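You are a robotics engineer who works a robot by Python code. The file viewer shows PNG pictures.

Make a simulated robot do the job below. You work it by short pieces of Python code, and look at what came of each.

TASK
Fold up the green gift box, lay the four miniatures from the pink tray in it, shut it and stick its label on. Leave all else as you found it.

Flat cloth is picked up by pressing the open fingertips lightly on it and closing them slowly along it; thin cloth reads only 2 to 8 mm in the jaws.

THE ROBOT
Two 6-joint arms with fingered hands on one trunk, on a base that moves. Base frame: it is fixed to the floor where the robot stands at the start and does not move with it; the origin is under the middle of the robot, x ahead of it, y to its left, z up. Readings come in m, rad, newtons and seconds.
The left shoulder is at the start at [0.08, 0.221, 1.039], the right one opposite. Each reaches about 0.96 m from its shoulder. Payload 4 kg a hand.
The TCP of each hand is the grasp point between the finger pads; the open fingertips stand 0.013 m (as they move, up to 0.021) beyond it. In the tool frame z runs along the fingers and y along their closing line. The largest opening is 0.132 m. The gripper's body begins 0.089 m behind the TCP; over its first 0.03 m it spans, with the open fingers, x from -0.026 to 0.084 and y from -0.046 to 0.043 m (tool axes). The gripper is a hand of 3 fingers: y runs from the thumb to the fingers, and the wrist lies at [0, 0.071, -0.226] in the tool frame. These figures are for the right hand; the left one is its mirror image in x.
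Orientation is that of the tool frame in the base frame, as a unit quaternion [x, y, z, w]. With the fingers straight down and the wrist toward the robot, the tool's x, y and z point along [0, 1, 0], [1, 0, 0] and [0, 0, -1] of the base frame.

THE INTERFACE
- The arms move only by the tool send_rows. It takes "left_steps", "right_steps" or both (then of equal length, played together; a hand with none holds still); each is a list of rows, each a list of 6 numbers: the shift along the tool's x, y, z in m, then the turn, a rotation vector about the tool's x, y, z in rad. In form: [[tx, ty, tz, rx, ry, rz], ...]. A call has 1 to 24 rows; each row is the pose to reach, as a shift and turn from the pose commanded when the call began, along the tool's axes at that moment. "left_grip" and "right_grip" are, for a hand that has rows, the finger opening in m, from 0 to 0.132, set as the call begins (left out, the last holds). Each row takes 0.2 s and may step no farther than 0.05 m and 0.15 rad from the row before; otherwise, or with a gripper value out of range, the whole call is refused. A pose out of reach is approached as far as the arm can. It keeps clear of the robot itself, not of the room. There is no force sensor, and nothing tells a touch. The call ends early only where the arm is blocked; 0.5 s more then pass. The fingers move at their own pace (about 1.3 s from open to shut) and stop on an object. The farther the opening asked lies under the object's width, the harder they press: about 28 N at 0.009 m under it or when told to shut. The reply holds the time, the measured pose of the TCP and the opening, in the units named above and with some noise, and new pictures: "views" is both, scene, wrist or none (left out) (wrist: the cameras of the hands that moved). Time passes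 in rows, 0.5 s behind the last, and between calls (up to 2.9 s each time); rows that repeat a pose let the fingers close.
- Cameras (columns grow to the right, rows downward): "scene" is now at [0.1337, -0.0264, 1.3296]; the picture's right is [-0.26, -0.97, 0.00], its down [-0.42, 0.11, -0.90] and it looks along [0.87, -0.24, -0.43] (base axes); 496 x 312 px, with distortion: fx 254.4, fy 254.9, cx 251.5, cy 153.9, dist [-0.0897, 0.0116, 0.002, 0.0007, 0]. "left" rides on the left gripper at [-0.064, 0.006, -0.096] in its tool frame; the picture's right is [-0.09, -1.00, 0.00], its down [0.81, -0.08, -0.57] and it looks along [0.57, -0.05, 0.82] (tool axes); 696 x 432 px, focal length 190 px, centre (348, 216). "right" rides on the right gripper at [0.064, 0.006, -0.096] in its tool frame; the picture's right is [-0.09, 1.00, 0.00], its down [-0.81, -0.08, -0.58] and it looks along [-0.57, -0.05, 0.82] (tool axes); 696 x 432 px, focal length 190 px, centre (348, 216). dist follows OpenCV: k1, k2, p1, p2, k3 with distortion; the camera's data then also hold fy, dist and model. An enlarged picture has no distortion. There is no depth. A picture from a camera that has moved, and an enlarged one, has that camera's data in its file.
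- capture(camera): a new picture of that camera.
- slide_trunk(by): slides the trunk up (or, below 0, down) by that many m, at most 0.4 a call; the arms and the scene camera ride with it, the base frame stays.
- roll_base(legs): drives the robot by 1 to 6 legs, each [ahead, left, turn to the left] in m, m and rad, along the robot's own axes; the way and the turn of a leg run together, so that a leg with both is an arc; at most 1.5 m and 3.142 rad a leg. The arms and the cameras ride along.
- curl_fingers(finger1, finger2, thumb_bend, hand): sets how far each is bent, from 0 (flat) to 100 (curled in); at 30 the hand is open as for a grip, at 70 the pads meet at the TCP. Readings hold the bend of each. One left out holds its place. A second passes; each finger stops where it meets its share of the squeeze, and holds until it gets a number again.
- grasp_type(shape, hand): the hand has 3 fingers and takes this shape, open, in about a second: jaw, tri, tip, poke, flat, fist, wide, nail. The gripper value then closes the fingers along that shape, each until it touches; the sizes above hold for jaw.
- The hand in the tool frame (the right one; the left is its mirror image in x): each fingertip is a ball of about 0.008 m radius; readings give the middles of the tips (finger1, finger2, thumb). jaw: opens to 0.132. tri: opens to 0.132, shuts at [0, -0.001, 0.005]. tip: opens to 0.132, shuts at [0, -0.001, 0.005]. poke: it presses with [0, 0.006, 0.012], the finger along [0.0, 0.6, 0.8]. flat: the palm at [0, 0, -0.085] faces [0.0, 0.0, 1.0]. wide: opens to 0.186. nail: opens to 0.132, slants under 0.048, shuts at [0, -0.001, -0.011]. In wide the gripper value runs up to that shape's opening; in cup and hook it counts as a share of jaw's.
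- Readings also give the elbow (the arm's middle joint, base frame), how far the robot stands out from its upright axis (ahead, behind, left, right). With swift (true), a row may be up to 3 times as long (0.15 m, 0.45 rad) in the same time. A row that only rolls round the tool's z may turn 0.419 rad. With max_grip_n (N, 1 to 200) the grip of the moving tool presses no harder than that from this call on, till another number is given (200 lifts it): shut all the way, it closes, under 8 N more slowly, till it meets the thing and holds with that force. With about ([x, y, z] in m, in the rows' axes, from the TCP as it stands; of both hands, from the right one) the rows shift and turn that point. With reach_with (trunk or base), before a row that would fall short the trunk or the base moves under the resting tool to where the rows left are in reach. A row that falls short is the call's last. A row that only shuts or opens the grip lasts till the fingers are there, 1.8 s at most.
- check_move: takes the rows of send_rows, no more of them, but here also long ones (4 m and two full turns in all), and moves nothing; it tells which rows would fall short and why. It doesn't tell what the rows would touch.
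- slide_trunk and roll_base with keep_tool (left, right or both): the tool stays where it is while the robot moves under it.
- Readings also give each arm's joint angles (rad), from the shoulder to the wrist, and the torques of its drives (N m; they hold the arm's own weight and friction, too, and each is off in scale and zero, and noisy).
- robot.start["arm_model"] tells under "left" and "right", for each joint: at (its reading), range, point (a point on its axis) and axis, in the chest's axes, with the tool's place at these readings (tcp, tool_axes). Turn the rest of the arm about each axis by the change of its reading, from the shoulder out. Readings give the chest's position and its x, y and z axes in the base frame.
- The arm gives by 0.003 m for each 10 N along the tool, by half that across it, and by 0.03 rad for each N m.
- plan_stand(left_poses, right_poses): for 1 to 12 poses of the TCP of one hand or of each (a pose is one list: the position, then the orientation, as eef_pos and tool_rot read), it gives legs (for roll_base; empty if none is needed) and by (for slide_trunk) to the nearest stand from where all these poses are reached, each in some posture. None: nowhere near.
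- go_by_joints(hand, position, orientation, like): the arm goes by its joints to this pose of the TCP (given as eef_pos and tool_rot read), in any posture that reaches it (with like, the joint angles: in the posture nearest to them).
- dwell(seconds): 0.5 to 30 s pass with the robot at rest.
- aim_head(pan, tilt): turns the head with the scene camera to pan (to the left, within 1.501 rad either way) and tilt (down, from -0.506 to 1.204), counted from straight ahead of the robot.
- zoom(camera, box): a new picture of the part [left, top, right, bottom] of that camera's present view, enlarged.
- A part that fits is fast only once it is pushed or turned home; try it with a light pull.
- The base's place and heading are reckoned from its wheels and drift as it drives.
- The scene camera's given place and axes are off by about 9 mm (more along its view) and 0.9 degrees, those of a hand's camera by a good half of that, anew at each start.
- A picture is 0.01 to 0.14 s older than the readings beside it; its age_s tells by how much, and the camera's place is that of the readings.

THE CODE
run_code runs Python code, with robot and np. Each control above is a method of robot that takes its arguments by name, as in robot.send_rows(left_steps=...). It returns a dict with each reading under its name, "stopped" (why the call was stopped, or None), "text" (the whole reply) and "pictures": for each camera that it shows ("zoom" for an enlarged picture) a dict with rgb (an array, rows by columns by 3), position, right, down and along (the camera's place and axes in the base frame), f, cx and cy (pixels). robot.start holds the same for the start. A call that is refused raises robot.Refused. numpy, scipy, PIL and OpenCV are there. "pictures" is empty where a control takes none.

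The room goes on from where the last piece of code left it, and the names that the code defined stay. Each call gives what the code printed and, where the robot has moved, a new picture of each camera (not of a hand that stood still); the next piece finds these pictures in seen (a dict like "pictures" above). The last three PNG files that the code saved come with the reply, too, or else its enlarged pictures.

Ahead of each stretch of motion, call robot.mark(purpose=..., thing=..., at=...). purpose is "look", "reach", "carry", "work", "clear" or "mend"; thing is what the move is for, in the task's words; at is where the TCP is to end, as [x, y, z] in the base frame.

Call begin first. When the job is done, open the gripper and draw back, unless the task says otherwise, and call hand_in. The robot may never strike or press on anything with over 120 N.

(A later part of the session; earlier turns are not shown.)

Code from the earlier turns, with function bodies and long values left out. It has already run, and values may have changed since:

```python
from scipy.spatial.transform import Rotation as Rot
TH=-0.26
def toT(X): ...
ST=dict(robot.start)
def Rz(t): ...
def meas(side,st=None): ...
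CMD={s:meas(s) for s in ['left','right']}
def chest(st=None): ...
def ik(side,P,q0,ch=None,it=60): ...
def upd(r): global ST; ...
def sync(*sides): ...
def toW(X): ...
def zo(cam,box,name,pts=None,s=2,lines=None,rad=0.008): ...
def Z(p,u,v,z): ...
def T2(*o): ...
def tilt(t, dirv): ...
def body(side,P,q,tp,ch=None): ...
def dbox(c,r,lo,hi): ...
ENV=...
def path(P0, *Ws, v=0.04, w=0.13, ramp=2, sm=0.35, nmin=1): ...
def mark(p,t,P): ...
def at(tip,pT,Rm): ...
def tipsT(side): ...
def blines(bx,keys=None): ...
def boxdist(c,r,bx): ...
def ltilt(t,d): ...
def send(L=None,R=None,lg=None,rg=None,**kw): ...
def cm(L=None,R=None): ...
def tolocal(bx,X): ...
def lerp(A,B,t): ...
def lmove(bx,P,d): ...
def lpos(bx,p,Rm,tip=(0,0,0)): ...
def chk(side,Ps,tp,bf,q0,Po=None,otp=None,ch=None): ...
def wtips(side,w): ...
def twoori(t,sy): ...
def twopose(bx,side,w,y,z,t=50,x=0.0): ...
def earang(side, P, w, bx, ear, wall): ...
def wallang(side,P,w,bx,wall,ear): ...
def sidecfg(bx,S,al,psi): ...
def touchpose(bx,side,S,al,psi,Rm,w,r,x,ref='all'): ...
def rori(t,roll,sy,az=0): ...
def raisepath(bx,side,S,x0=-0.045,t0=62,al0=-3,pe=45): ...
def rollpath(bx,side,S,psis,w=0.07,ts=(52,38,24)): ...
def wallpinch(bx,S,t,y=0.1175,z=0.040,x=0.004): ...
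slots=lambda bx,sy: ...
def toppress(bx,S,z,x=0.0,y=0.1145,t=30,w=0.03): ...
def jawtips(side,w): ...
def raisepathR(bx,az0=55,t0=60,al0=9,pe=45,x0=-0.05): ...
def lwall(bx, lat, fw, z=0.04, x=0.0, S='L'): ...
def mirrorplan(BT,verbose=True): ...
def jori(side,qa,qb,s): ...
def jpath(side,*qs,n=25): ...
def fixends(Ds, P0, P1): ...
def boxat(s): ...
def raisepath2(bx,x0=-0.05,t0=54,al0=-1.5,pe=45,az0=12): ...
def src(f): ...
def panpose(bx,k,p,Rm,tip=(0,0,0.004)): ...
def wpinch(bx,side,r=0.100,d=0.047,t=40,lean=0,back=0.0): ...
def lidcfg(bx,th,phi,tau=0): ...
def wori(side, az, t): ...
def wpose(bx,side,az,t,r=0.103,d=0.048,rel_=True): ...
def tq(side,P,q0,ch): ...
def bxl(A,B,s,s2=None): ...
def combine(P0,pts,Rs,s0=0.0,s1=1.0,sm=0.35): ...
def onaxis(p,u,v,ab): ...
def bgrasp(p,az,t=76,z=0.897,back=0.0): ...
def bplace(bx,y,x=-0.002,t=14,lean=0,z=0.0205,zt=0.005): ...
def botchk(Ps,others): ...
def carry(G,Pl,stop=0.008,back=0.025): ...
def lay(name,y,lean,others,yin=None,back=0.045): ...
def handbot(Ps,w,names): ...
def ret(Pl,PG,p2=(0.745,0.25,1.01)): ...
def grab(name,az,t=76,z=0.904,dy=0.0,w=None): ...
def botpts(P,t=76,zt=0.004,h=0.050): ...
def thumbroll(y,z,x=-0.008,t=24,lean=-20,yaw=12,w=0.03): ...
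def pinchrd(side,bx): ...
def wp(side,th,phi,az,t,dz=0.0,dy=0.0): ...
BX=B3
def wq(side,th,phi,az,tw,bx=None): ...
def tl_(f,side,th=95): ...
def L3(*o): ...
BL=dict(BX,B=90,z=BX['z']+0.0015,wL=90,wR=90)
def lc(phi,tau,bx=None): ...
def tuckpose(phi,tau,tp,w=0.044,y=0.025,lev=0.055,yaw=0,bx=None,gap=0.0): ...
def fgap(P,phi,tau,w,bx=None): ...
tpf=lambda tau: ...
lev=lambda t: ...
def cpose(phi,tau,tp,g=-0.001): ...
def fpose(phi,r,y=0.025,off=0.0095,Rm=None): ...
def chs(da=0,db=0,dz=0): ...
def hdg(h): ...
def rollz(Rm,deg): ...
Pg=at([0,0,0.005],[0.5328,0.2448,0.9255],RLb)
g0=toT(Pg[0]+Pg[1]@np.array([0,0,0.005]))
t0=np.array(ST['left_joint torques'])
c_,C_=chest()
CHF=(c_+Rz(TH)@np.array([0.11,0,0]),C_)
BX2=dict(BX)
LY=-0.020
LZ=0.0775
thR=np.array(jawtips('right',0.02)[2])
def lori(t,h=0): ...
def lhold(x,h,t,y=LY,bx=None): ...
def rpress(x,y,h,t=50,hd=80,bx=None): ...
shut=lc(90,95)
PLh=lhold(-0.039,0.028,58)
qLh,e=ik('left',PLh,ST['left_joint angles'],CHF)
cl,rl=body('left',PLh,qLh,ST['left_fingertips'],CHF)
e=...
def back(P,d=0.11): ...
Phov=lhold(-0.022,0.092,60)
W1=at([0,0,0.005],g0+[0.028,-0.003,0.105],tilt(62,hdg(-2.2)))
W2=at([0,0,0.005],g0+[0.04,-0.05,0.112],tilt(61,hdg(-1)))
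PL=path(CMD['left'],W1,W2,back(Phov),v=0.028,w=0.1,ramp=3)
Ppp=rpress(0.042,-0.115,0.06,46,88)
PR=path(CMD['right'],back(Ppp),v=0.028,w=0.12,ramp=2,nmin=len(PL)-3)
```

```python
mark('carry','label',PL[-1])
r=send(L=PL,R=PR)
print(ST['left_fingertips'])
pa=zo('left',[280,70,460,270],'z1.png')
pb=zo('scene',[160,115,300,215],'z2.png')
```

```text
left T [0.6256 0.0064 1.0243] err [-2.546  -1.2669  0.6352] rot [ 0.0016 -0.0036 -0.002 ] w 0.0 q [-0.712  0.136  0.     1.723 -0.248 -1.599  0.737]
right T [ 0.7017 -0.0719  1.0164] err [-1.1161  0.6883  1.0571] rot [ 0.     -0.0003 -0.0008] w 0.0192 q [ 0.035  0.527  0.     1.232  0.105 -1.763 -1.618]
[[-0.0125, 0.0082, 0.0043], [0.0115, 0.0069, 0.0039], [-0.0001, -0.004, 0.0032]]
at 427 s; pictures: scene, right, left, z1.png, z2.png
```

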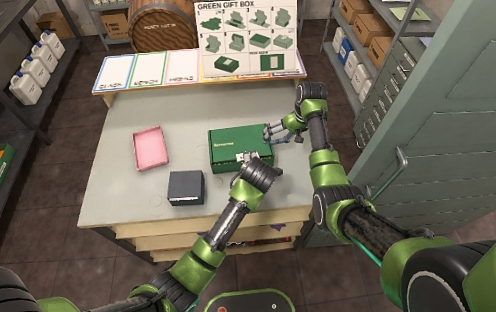

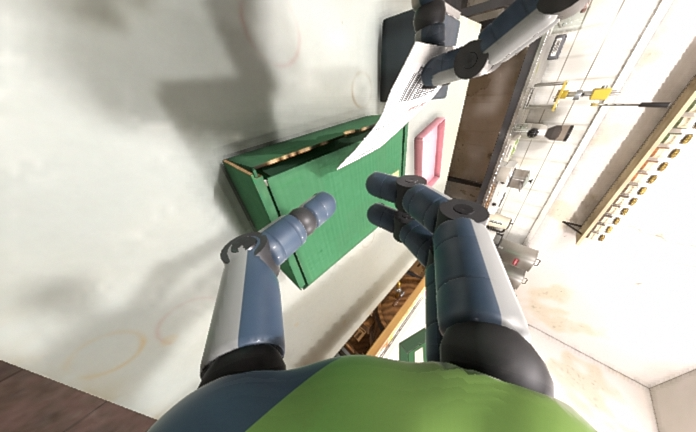

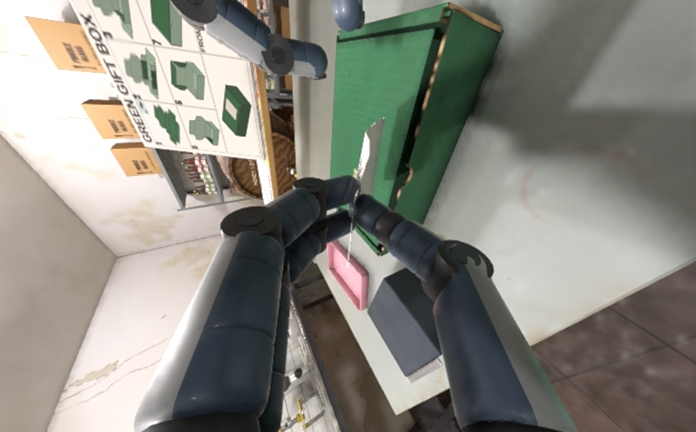

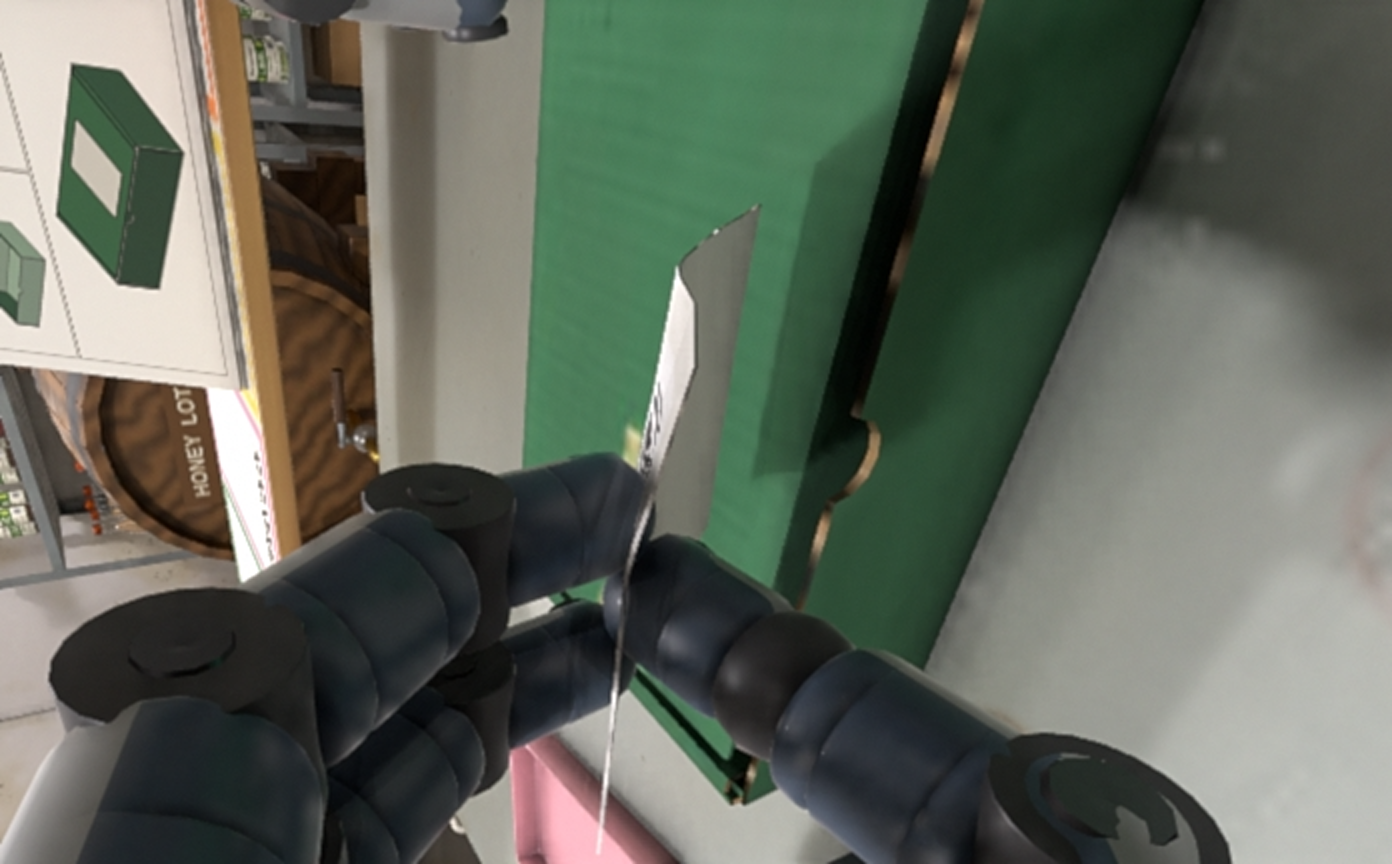

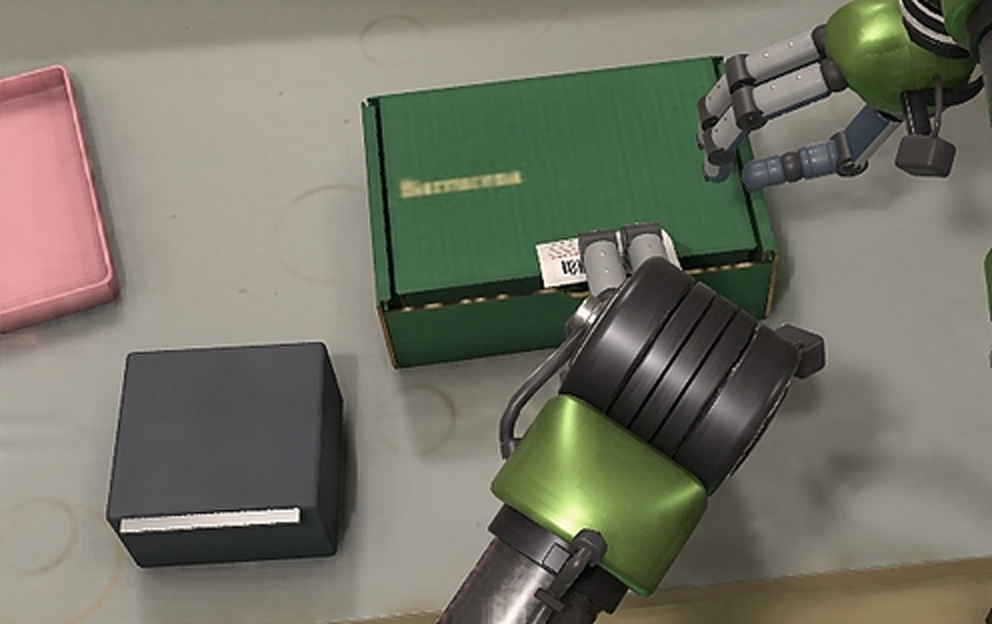

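```python
pc=zo('right',[310,20,500,190],'z3.png')
```

```text
at 427 s; pictures: z3.png
```

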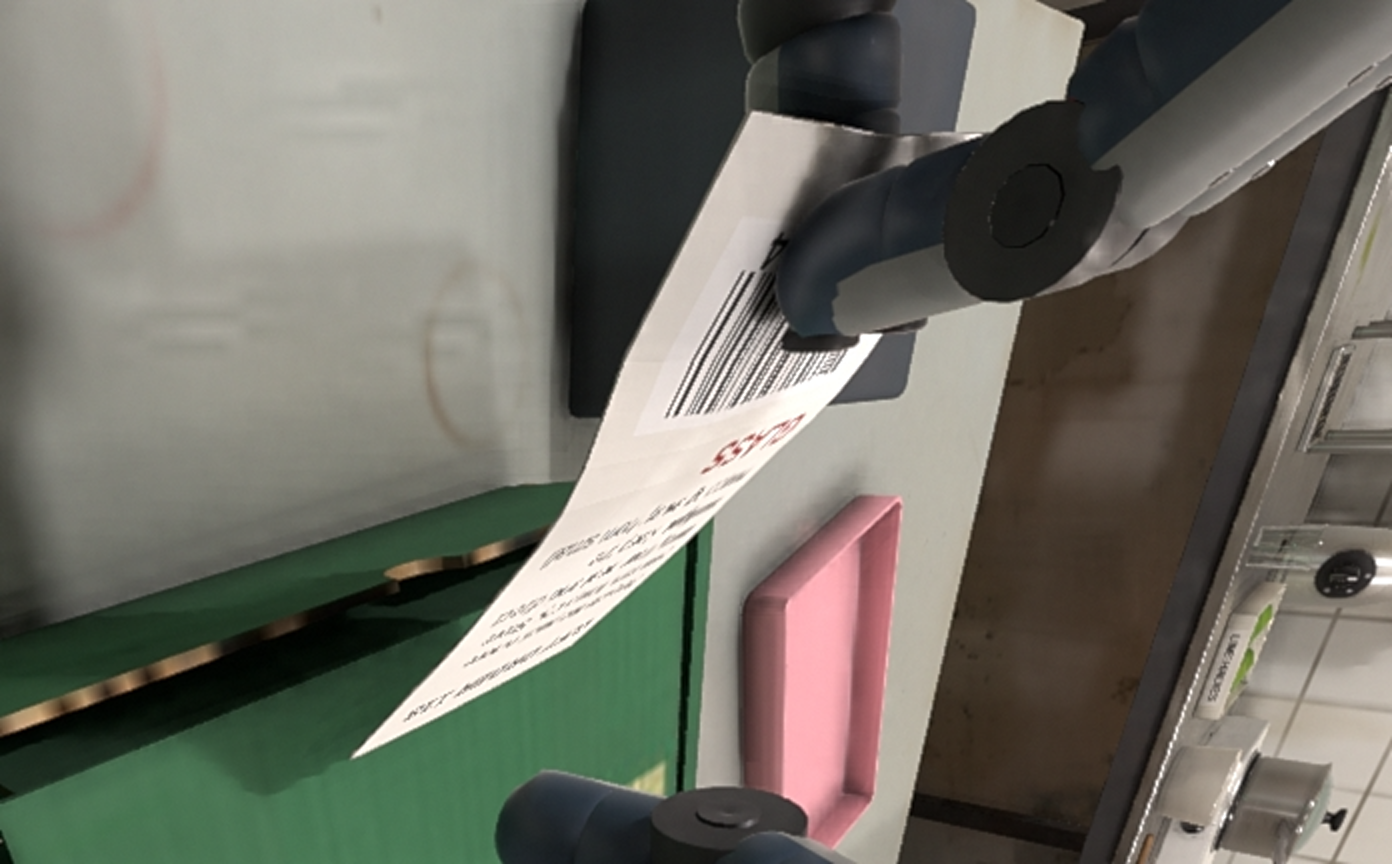

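```python
FRc,e=T2((pa,761,203),(pc,351,758));print('far right',FRc,tolocal(BX2,FRc),e)
NRc,e=T2((pa,695,365),(pc,751,112));print('near right',NRc,tolocal(BX2,NRc),e)
NLc,e=T2((pa,599,852),(pb,545,287));print('near left',NLc,tolocal(BX2,NLc),e)
FLc,e=T2((pc,572,645),(pa,700,560));print('far left ?',FLc,tolocal(BX2,FLc),e)
for L_ in (0.076,):
    from scipy.optimize import brentq
    o,d=None,None
for z in (0.945,0.95,0.955,0.96): X=Z(pc,572,645,z);print(z,tolocal(BX2,X).round(4),np.linalg.norm(X-FRc).round(4))
Pm_=meas('left');pin=toT(Pm_[0]+Pm_[1]@np.array([0,0.002,0.005]));print('pinch',tolocal(BX2,pin))
```

```text
far right [ 0.7048 -0.0253  0.9512] [-0.0626 -0.051   0.0978] [0.0014 0.0014]
near right [ 0.6216 -0.0276  1.0263] [-0.1457 -0.0482  0.1729] [0.0009 0.0009]
near left [0.6168 0.0471 1.0296] [-0.146   0.0267  0.1762] [0.0002 0.0002]
far left ? [0.7067 0.0684 0.9398] [-0.0551  0.0424  0.0864] [0.0018 0.0018]
0.945 [-0.0591  0.0325  0.0916] 0.0838
0.95 [-0.0617  0.0257  0.0966] 0.0767
0.955 [-0.0643  0.0189  0.1016] 0.07
0.96 [-0.0668  0.0121  0.1066] 0.0639
pinch [-0.1344 -0.0145  0.1702]
at 427 s; pictures: none, as the robot has not moved
```

```python
mark('carry','label',Phov)
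r=robot.roll_base(legs=[[0.11,0,0]]);upd(r);sync('left','right')
print(r['stopped'],ST['robot x, y, heading'],toT(CMD['left'][0]),toT(CMD['right'][0]),ST['chest position'])
pa=zo('left',[280,70,500,290],'z1.png')
pb=zo('scene',[195,130,295,215],'z2.png',lines=blines(lidcfg(dict(BL,a=BX2['a']),90,90,95),['lid','F']))
pc=zo('right',[240,10,480,200],'z3.png')
```

```text
None [0.1771, 0.0126, -0.26] [0.7369 0.0082 1.0249] [ 0.8123 -0.0707  1.0168] [0.1823, 0.0106, 1.5038]
at 429 s; pictures: scene, right, left, z1.png, z2.png, z3.png
```

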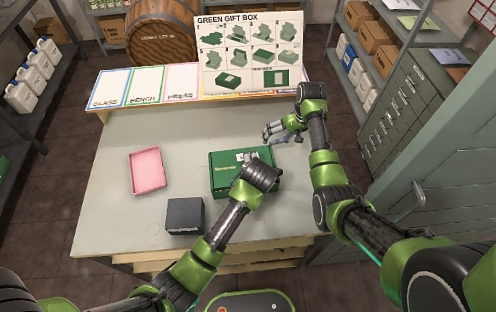

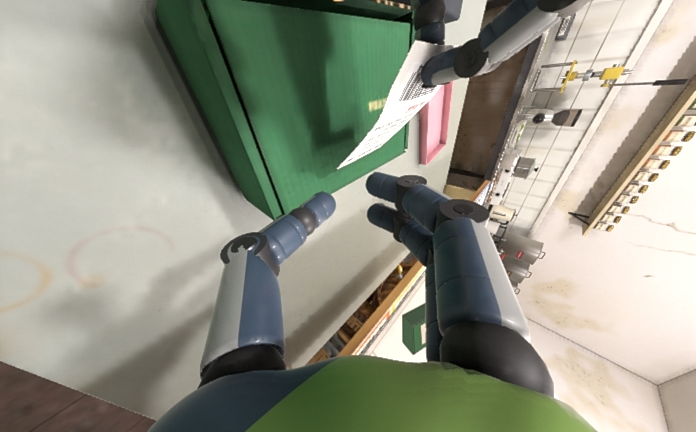

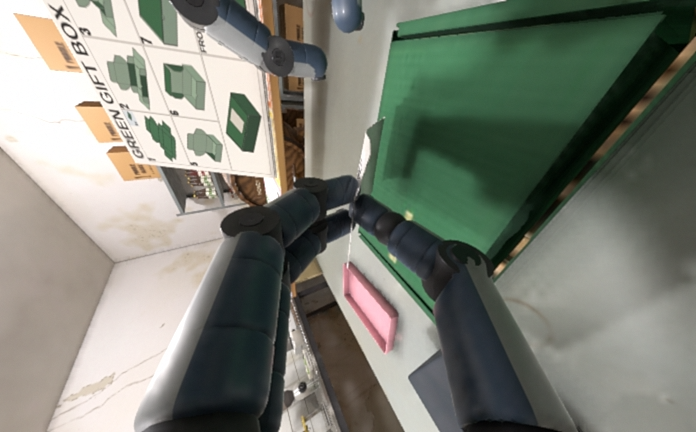

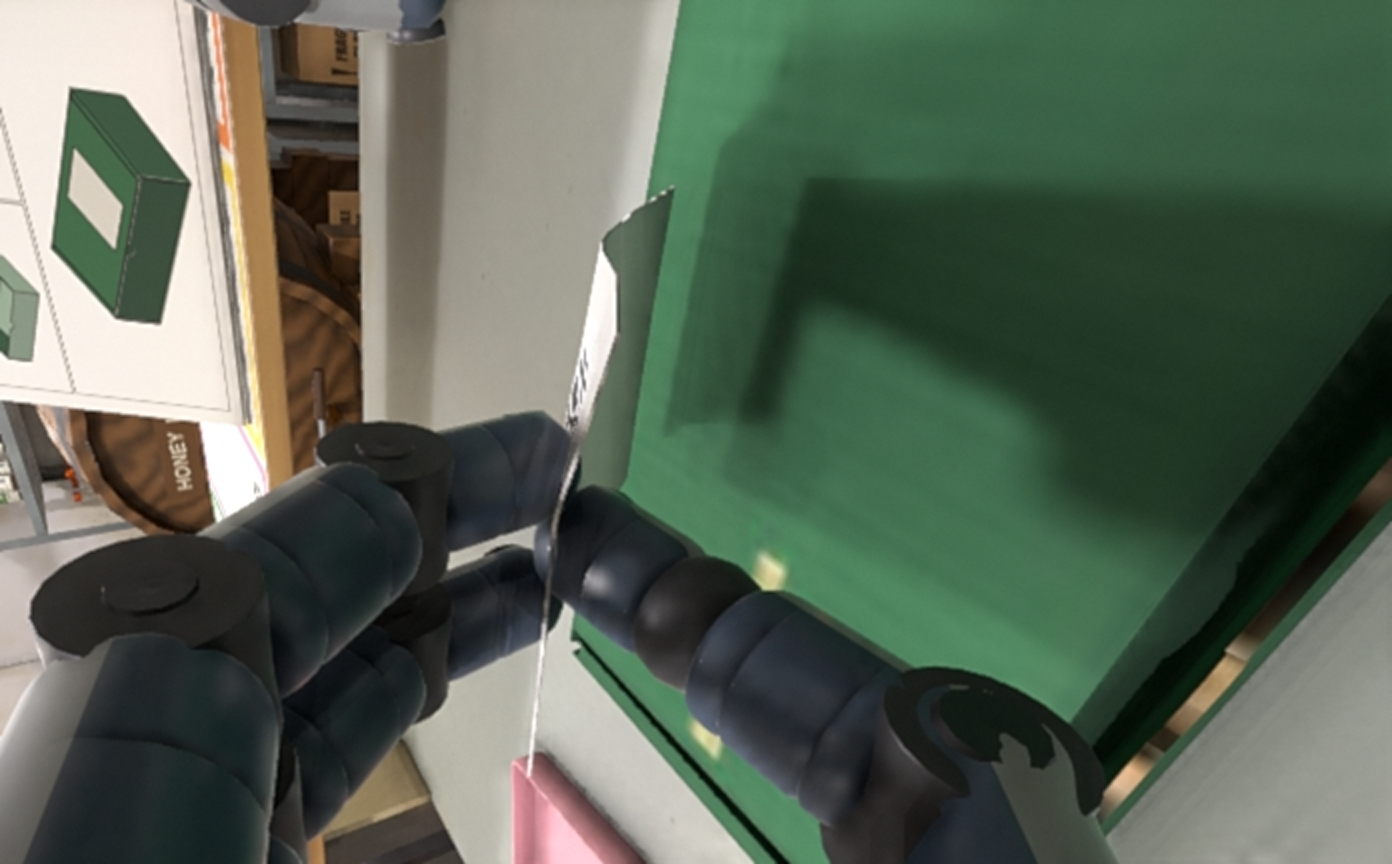

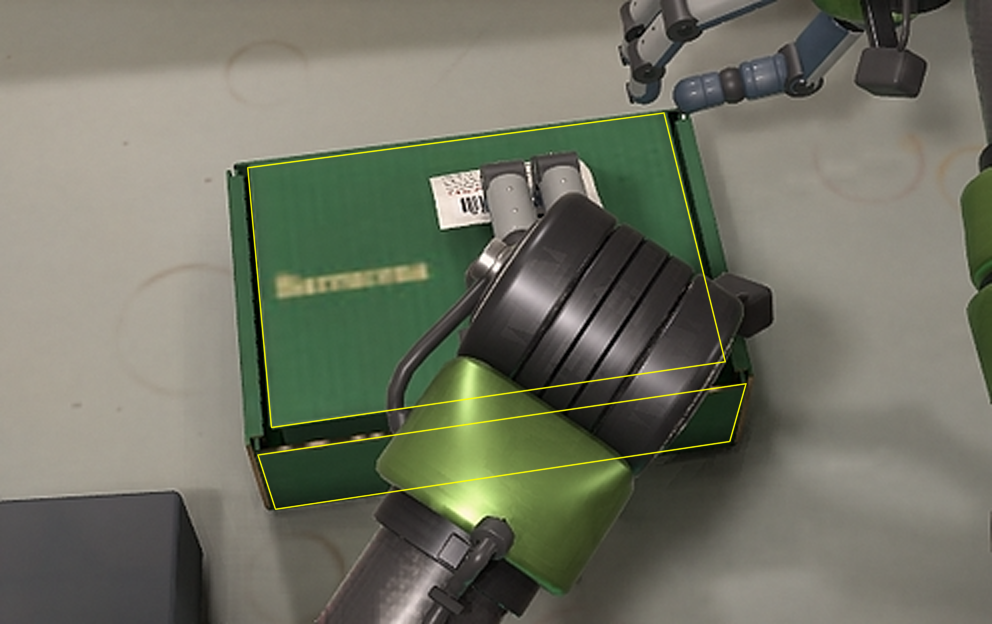

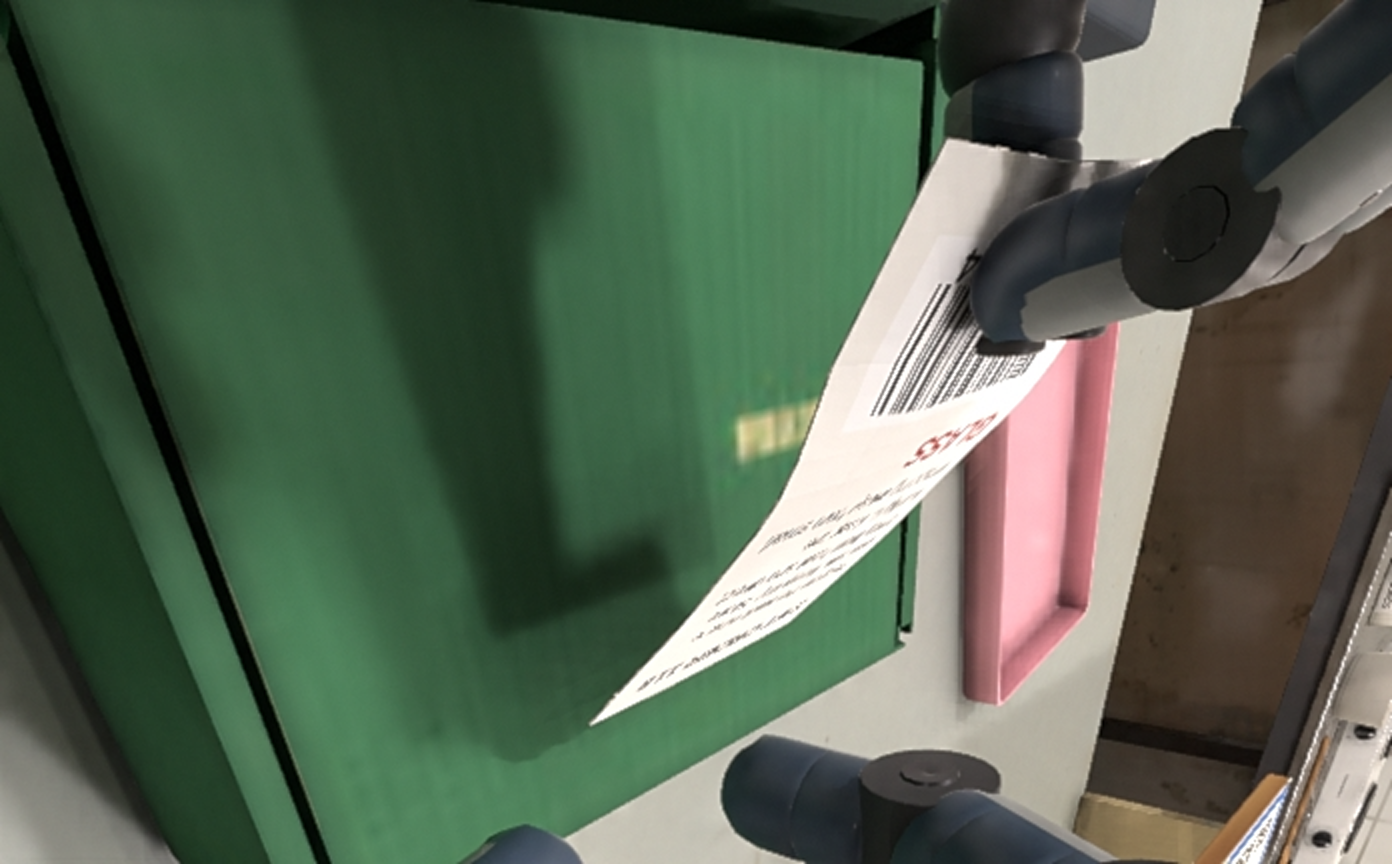

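```python
from scipy.optimize import least_squares
obs=[(pb,247,164,[0.0799,0.1135,0.0805]),(pb,680,111,[0.081,-0.1191,0.0775]),(pb,268,509,[-0.0803,0.1248,0.0013]),(pb,736,444,[-0.0814,-0.1214,0.0001]),(pb,726,366,[-0.0729,-0.1111,0.0746])]
def res(v):
    o=[]
    for p,u,w,l in obs:
        X=Z(p,u,w,BX['z']+l[2]);o+=list((X-(Rz(v[2])@np.array(l)+[v[0],v[1],BX['z']]))[:2])
    return o
s=least_squares(res,[BX['a'],BX['b'],BX['yaw']]);print(s.x,np.round(s.fun,4))
BX2=dict(BX,a=s.x[0],b=s.x[1],yaw=s.x[2])
for n,o in dict(fr=((pa,674,186),(pc,590,724)),nr=((pa,618,335),(pc,947,139)),nl=((pa,531,775),(pb,441,229)),lidBL=((pa,572,637),(pc,898,645),(pb,247,164)),lidFL=((pc,922,62),(pb,271,430)),gold=((pc,738,440),(pb,428,271))).items():
    X,e=T2(*o);print(n,tolocal(BX2,X).round(4),e)
Pm_=meas('left');pin=toT(Pm_[0]+Pm_[1]@np.array([0,0.002,0.005]));print('pinch',tolocal(BX2,pin))
print(tolocal(BX2,Z(pc,787,626,0.950)))
```

```text
[0.7643 0.0276 0.0564] [ 0.0005  0.0004 -0.0001  0.0001 -0.0002 -0.0003 -0.0002 -0.0001 -0.0001 -0.0002]
fr [ 0.0479 -0.0553  0.0993] [0.0016 0.0016]
nr [-0.0357 -0.0532  0.1742] [0.0013 0.0013]
nl [-0.0354  0.0219  0.1761] [0.0001 0.0001]
lidBL [0.0832 0.1148 0.0785] [0.0017 0.0021 0.0014]
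lidFL [-0.07    0.1148  0.0732] [0.0021 0.0021]
gold [0.005  0.0282 0.0766] [0.0018 0.0018]
pinch [-0.0231 -0.0178  0.1707]
[0.0501 0.0231 0.0966]
at 429 s; pictures: none, as the robot has not moved
```

```python
shut=lidcfg(dict(BL,a=BX2['a'],b=BX2['b'],yaw=BX2['yaw']),90,90,95)
P0=CMD['left'];tp=np.array([0,0.002,0.005]);p0=tolocal(BX2,toT(P0[0]+P0[1]@tp));print(p0)
def lpin(x,h,t):
    Rm=P0[1]@Rot.from_rotvec([np.radians(60-t),0,0]).as_matrix()
    X=Rz(BX2['yaw'])@np.array([x,p0[1]-0.003,LZ+h])+[BX2['a'],BX2['b'],BX2['z']]
    return (toW(X)-Rm@tp,Rm)
print(np.degrees(np.arccos(-lpin(0,0,55)[1][2,2])))
xf=p0[0]+0.071+0.012;Lc=0.1015
Ws=[lpin(p0[0]+0.012,0.083,60),lpin(p0[0]+0.012,0.072,60)]+[lpin(xf-np.sqrt(Lc**2-h**2),h,t) for h,t in ((0.062,59),(0.052,58),(0.042,57),(0.030,57))]
PL=path(P0,*Ws,v=0.009,ramp=1,sm=0.3)
Prh=rpress(0.045,-0.035,0.03,46,88)
n=len(PL);PR=[lerp(CMD['right'],Prh,(0.5-0.5*np.cos(np.pi*np.clip((i+1-3)/(n-3),0,1)))) for i in range(n)]
print(n,[tolocal(BX2,toT(P[0]+P[1]@tp)).round(4) for P in PL])
chk('left',PL,ST['left_fingertips'],shut,ST['left_joint angles'],Po=PR[-1])
chk('right',PR,ST['right_fingertips'],shut,ST['right_joint angles'],Po=PL[-1])
ok=cm(L=PL,R=PR)
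```

```text
[-0.0231 -0.0178  0.1707]
55.120579624625655
10 [array([-0.02  , -0.0186,  0.1681]), array([-0.0137, -0.0202,  0.1626]), array([-0.0111, -0.0208,  0.155 ]), array([-0.0134, -0.0208,  0.1471]), array([-0.0191, -0.0208,  0.1409]), array([-0.0242, -0.0208,  0.1341]), array([-0.0287, -0.0208,  0.1269]), array([-0.0325, -0.0208,  0.1193]), array([-0.0356, -0.0208,  0.1114]), array([-0.0371, -0.0208,  0.1075])]
n 10 err 0.0000 marg 0.42 q [-0.72  0.12  0.    1.58 -0.21 -1.49  0.77] {'F': (0.009, 9, 19), 'lid': (0.013, 9, 21), 'tuck': (0.013, 9, 20), 'ARM': (0.013, 2, 34)}
n 10 err 0.0000 marg 0.25 q [-0.1   0.53  0.    1.13  0.1  -1.65 -1.48] {'ARM': (0.02, 9, 42)}
CM: every row is in reach
at 429 s; pictures: scene
```

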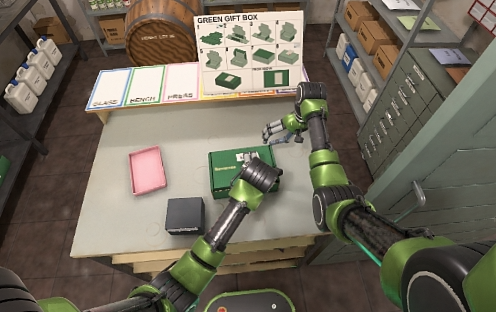

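```python
mark('carry','label',PL[-1])
r=send(L=PL,R=PR)
pa=zo('left',[260,60,480,280],'z1.png')
pb=zo('scene',[195,130,295,215],'z2.png')
pc=zo('right',[250,40,450,260],'z3.png')
Pm_=meas('left');print('pinch',tolocal(BX2,toT(Pm_[0]+Pm_[1]@tp)),[tolocal(BX2,t).round(4) for t in tipsT('right')])
```

```text
left T [0.7229 0.0047 0.9626] err [-0.2403  0.2709  0.6684] rot [ 0.0015 -0.0067  0.0041] w 0.0 q [-0.726  0.117  0.     1.585 -0.22  -1.485  0.787]
right T [0.8123 0.0048 0.9837] err [ 1.3427 -0.7563 -1.6429] rot [0.0023 0.0029 0.0004] w 0.0192 q [-0.101  0.524  0.     1.14   0.103 -1.656 -1.485]
pinch [-0.0373 -0.0205  0.1082] [array([ 0.0349, -0.0092,  0.1398]), array([ 0.0587, -0.0099,  0.1396]), array([ 0.0457, -0.0365,  0.1135])]
at 432 s; pictures: scene, right, left, z1.png, z2.png, z3.png
```

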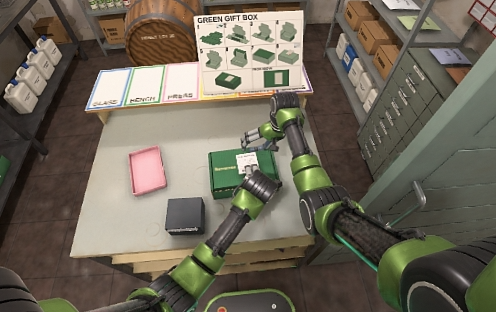

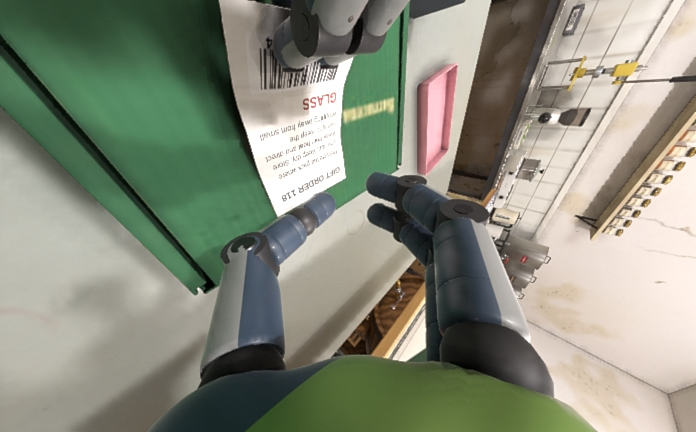

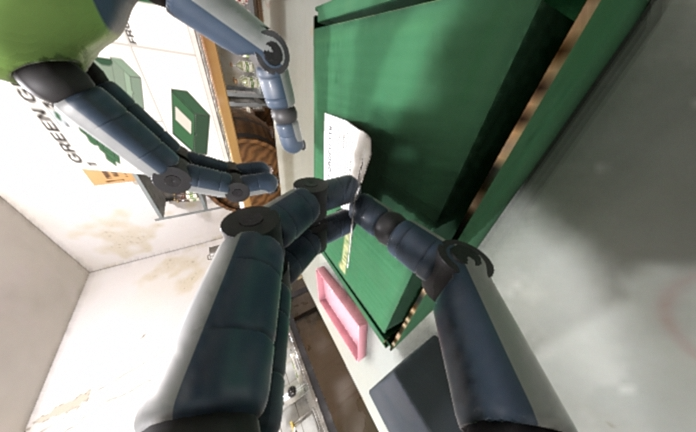

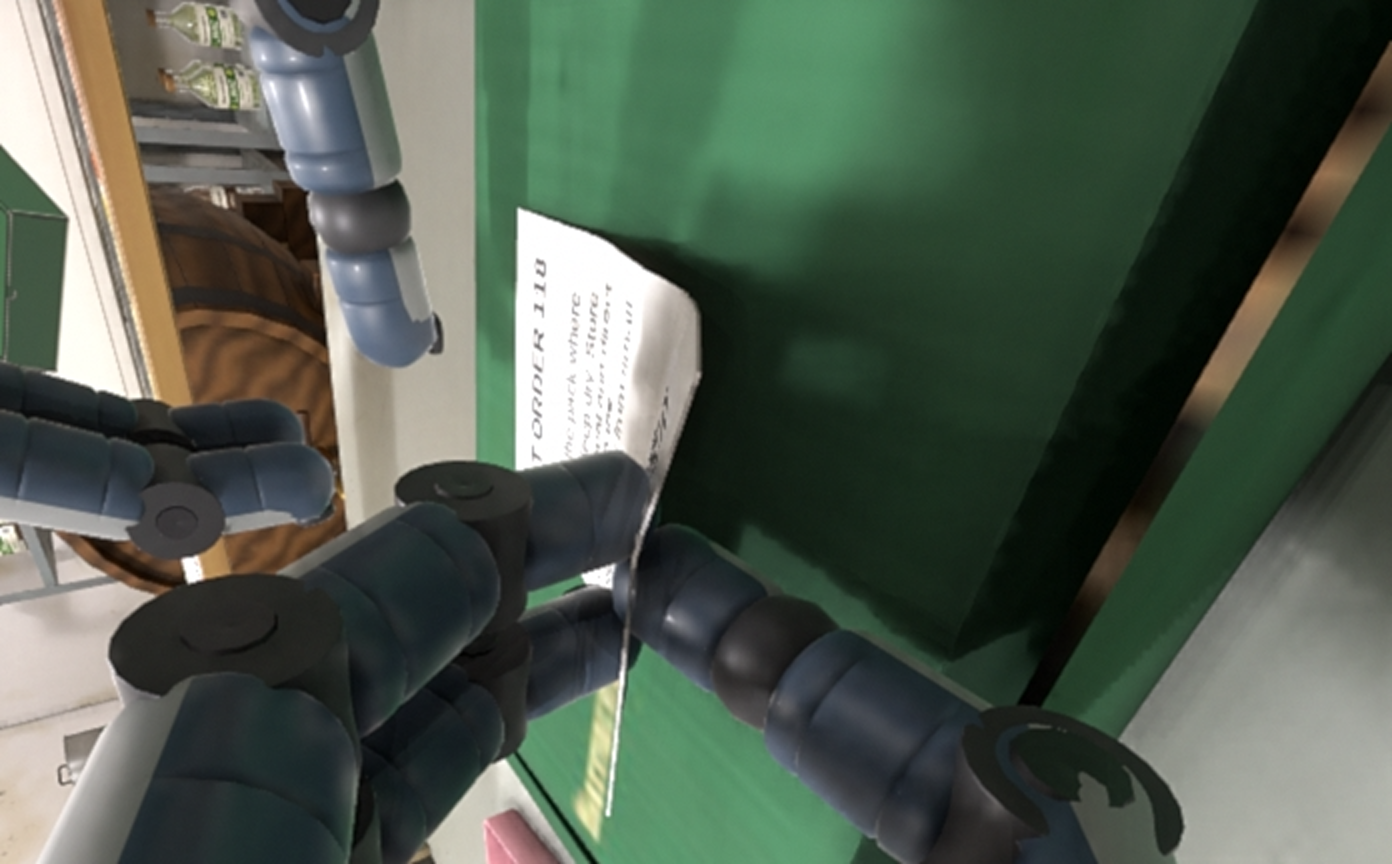

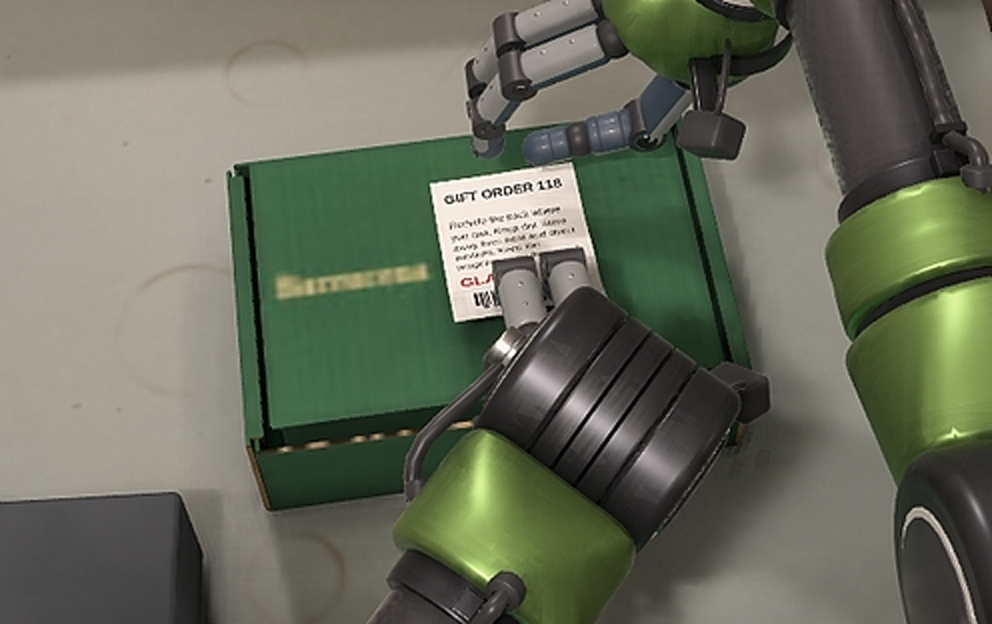

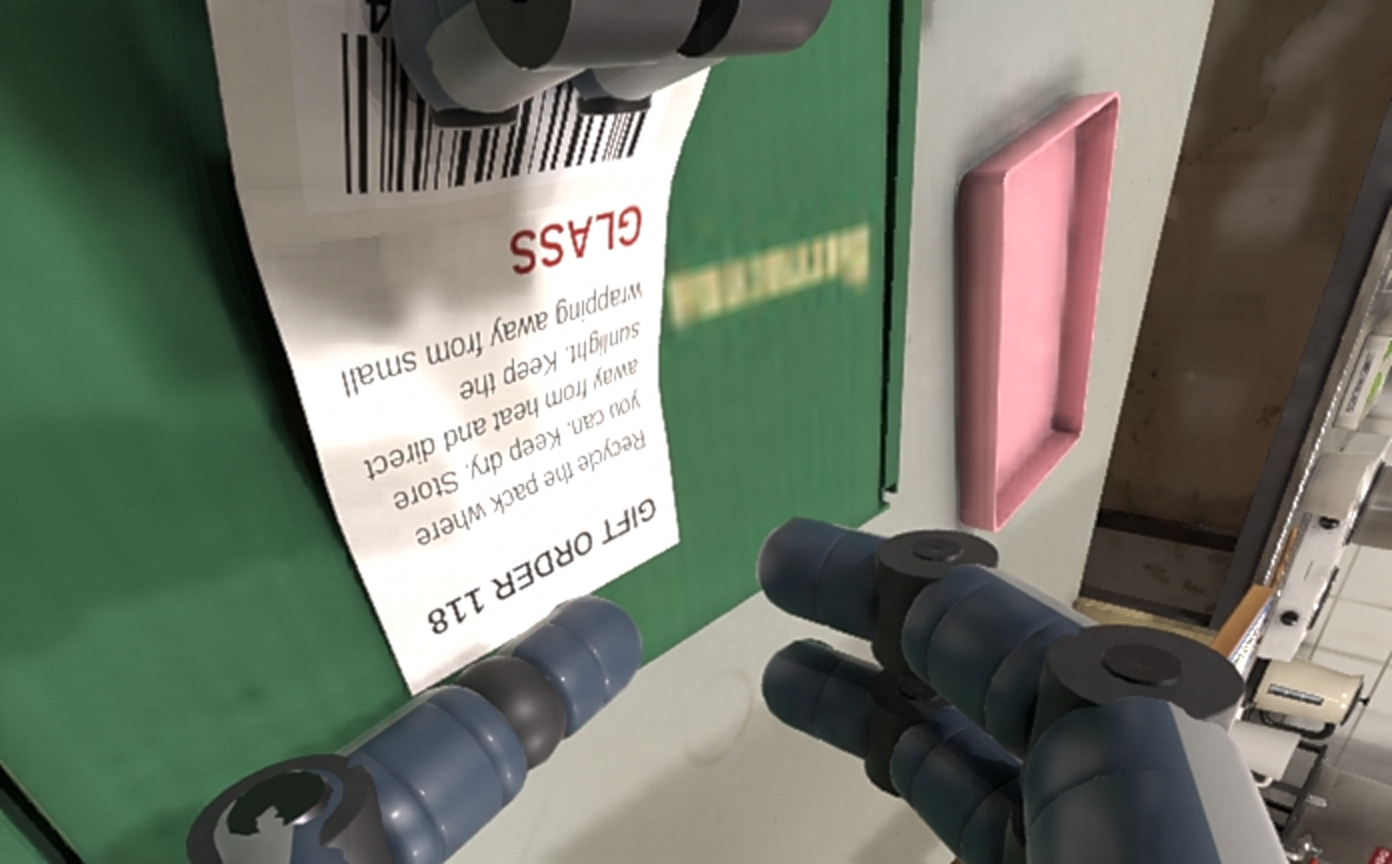

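```python
for n,o in dict(fr=((pa,518,208),(pc,412,694),(pb,574,162)),fl=((pc,679,542),(pb,430,183)),nl=((pa,609,816),(pb,455,321)),lidBL=((pc,884,505),(pb,247,164)),gold=((pc,672,300),(pb,428,271))).items():
    X,e=T2(*o);print(n,tolocal(BX2,X).round(4),e)
for u,v in ((430,183),(574,162),(247,164),(726,366)): print(tolocal(BX2,Z(pb,u,v,BX2['z']+0.079)).round(4))
```

```text
fr [ 0.0587 -0.0564  0.0784] [0.0004 0.0018 0.0015]
fl [0.058  0.0201 0.0778] [0.0017 0.0017]
nl [-0.048   0.0195  0.1132] [0.0002 0.0002]
lidBL [0.0836 0.1139 0.0789] [0.0013 0.0013]
gold [0.0052 0.0282 0.0767] [0.0015 0.0015]
[0.0551 0.0201 0.079 ]
[ 0.0565 -0.0566  0.079 ]
[0.0819 0.1139 0.079 ]
[-0.0745 -0.1103  0.079 ]
at 432 s; pictures: none, as the robot has not moved
```

```python
t0=np.array(ST['right_joint torques'])
PR=path(CMD['right'],rpress(0.044,-0.018,0.012,46,88),rpress(0.044,-0.018,0.0005,46,88),v=0.009,ramp=2)
chk('right',PR,ST['right_fingertips'],shut,ST['right_joint angles'])
mark('work','press the label on',PR[-1])
r=send(R=PR)
print([tolocal(BX2,t).round(4) for t in tipsT('right')],ST['right_fingertips'],np.array(ST['right_joint torques'])-t0)
pa=zo('left',[270,80,420,230],'z1.png')
pc=zo('right',[230,40,430,260],'z3.png')
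```

```text
n 6 err 0.0000 marg 0.36 q [-0.13  0.53  0.    1.04  0.1  -1.56 -1.46] {'lid': (-0.002, 5, 23), 'ARM': (0.008, 4, 42)}
right T [0.8105 0.0218 0.957 ] err [ 1.5635 -0.6469  1.1571] rot [0.0023 0.0029 0.0004] w 0.0192 q [-0.131  0.532  0.     1.044  0.103 -1.567 -1.464]
[array([0.0342, 0.0079, 0.1131]), array([0.058 , 0.0072, 0.1129]), array([ 0.0459, -0.0181,  0.0882])] [[0.0123, 0.0178, 0.0049], [-0.0115, 0.0178, 0.0051], [-0.0004, -0.0178, 0.0037]] [-0.85 -0.87 -0.1  -1.38 -0.24  0.23  0.12]
at 433 s; pictures: scene, right, z1.png, z3.png
```

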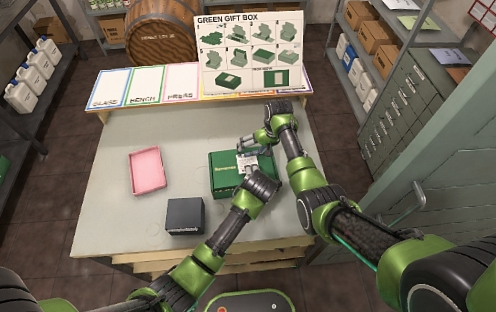

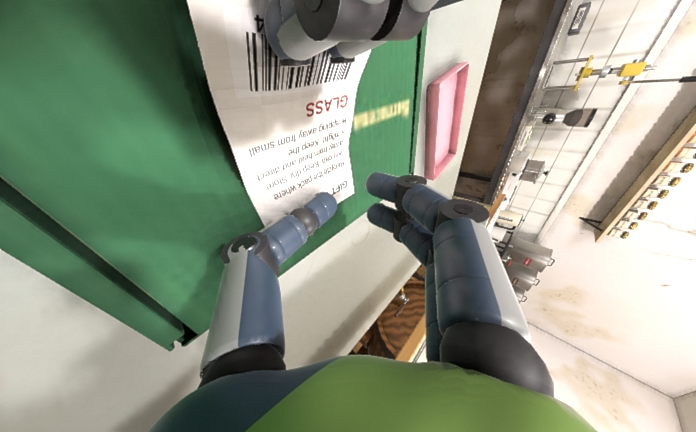

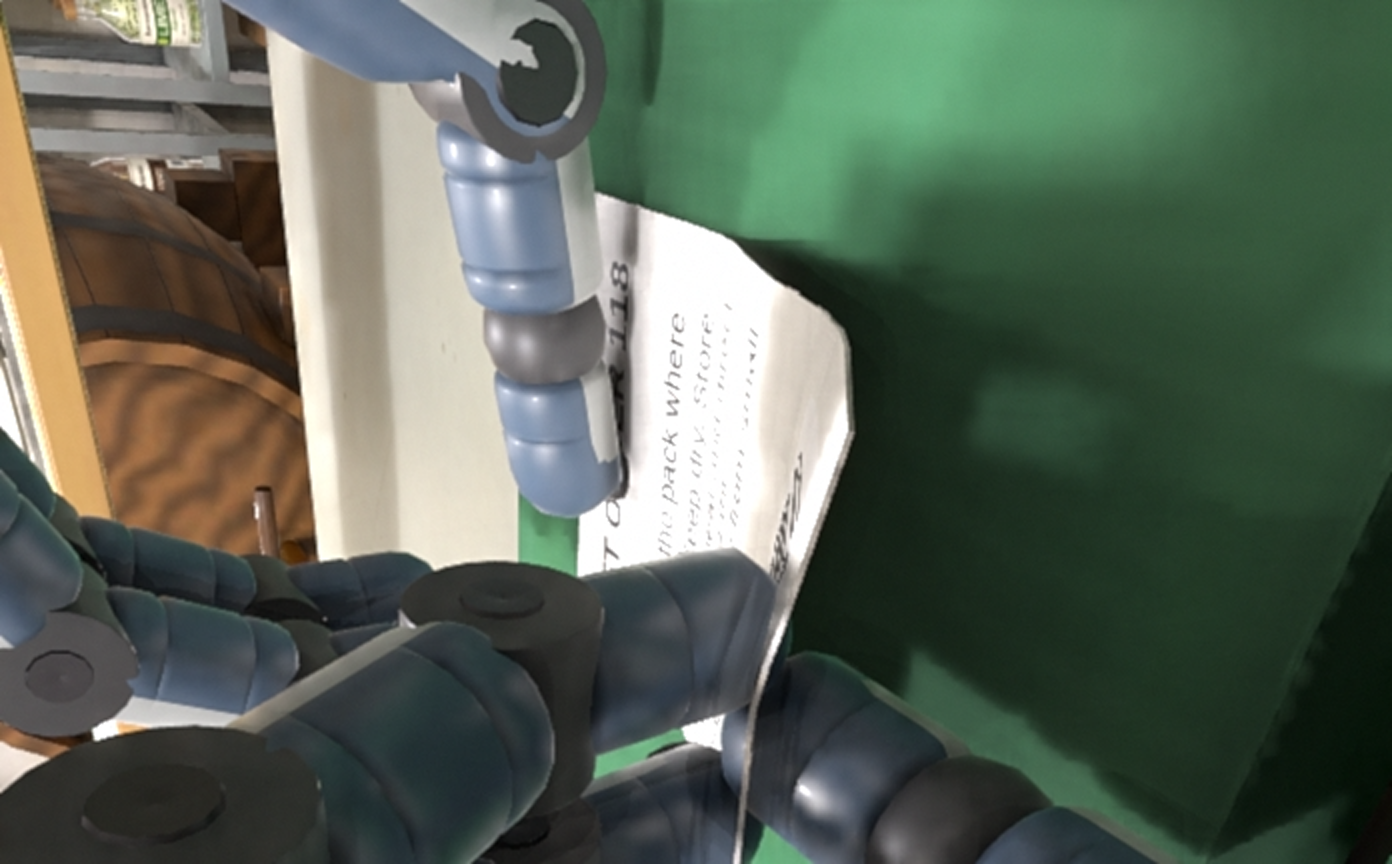

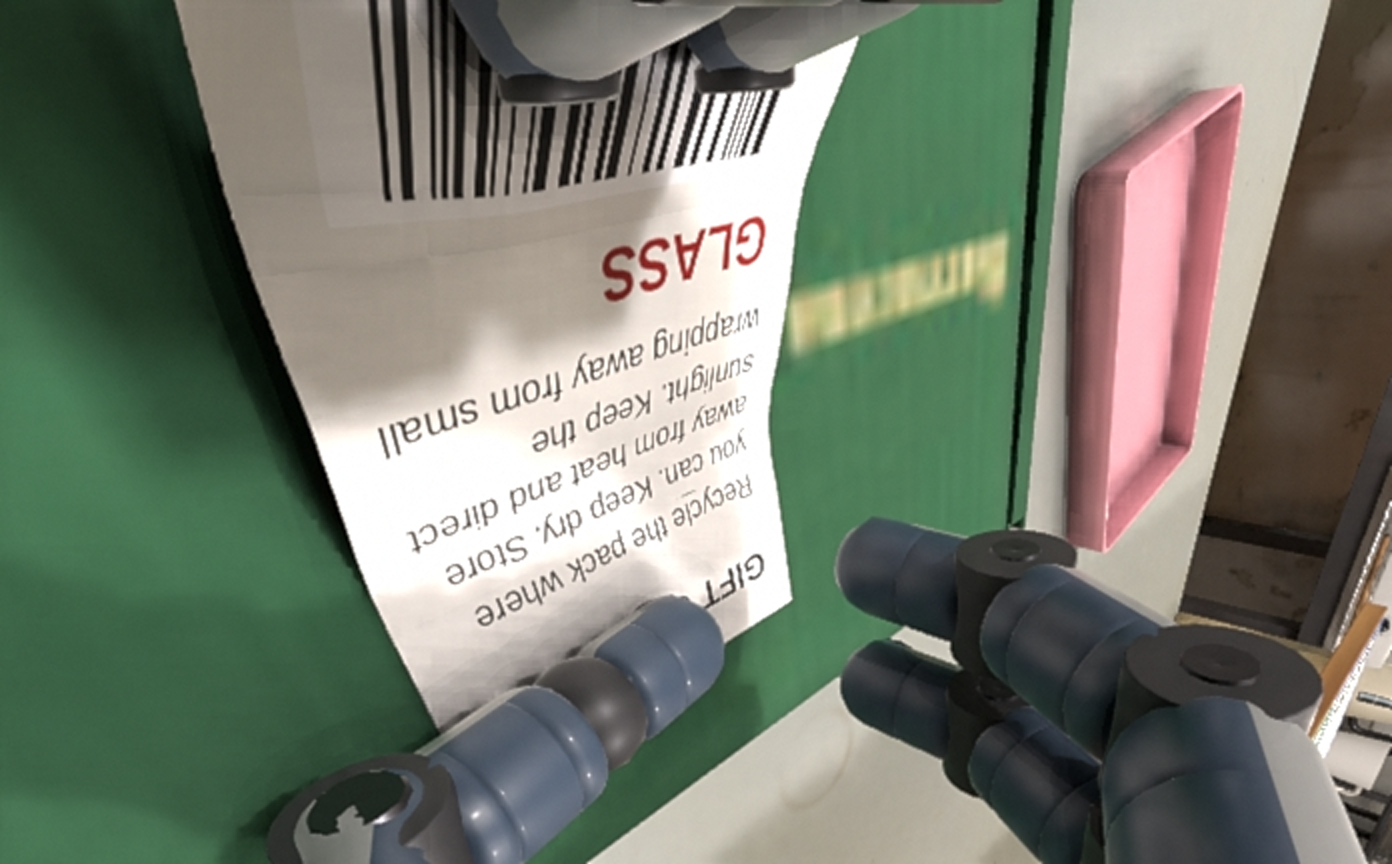

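```python
P0=CMD['left']
PL=[lmove(BX2,P0,d) for d in ([0,0,0.0015],[-0.003,0,0.003],[-0.012,0,0.003],[-0.026,0.002,0.004],[-0.042,0.008,0.010],[-0.055,0.016,0.02])]
chk('left',PL,jawtips('left',0.012),shut,ST['left_joint angles'])
if cm(L=PL):
    mark('clear','label',PL[-1])
    r=send(L=PL,lg=0.012)
    pa=zo('left',[260,60,480,280],'z1.png')
    pc=zo('right',[150,0,450,260],'z3.png')
    pb=zo('scene',[195,130,295,215],'z2.png')
```

```text
n 6 err 0.0000 marg 0.43 q [-0.79 -0.01  0.    1.79 -0.22 -1.58  0.83] {'F': (0.006, 0, 20), 'lid': (0.007, 0, 21), 'tuck': (0.007, 0, 21), 'ARM': (0.008, 0, 34)}
CM: every row is in reach
left T [0.6677 0.0173 0.981 ] err [ 0.3707  0.0281 -0.9316] rot [ 0.0004 -0.0053  0.0034] w 0.0146 q [-0.801 -0.009  0.     1.787 -0.232 -1.578  0.84 ]
at 435 s; pictures: scene, left, z1.png, z3.png, z2.png
```

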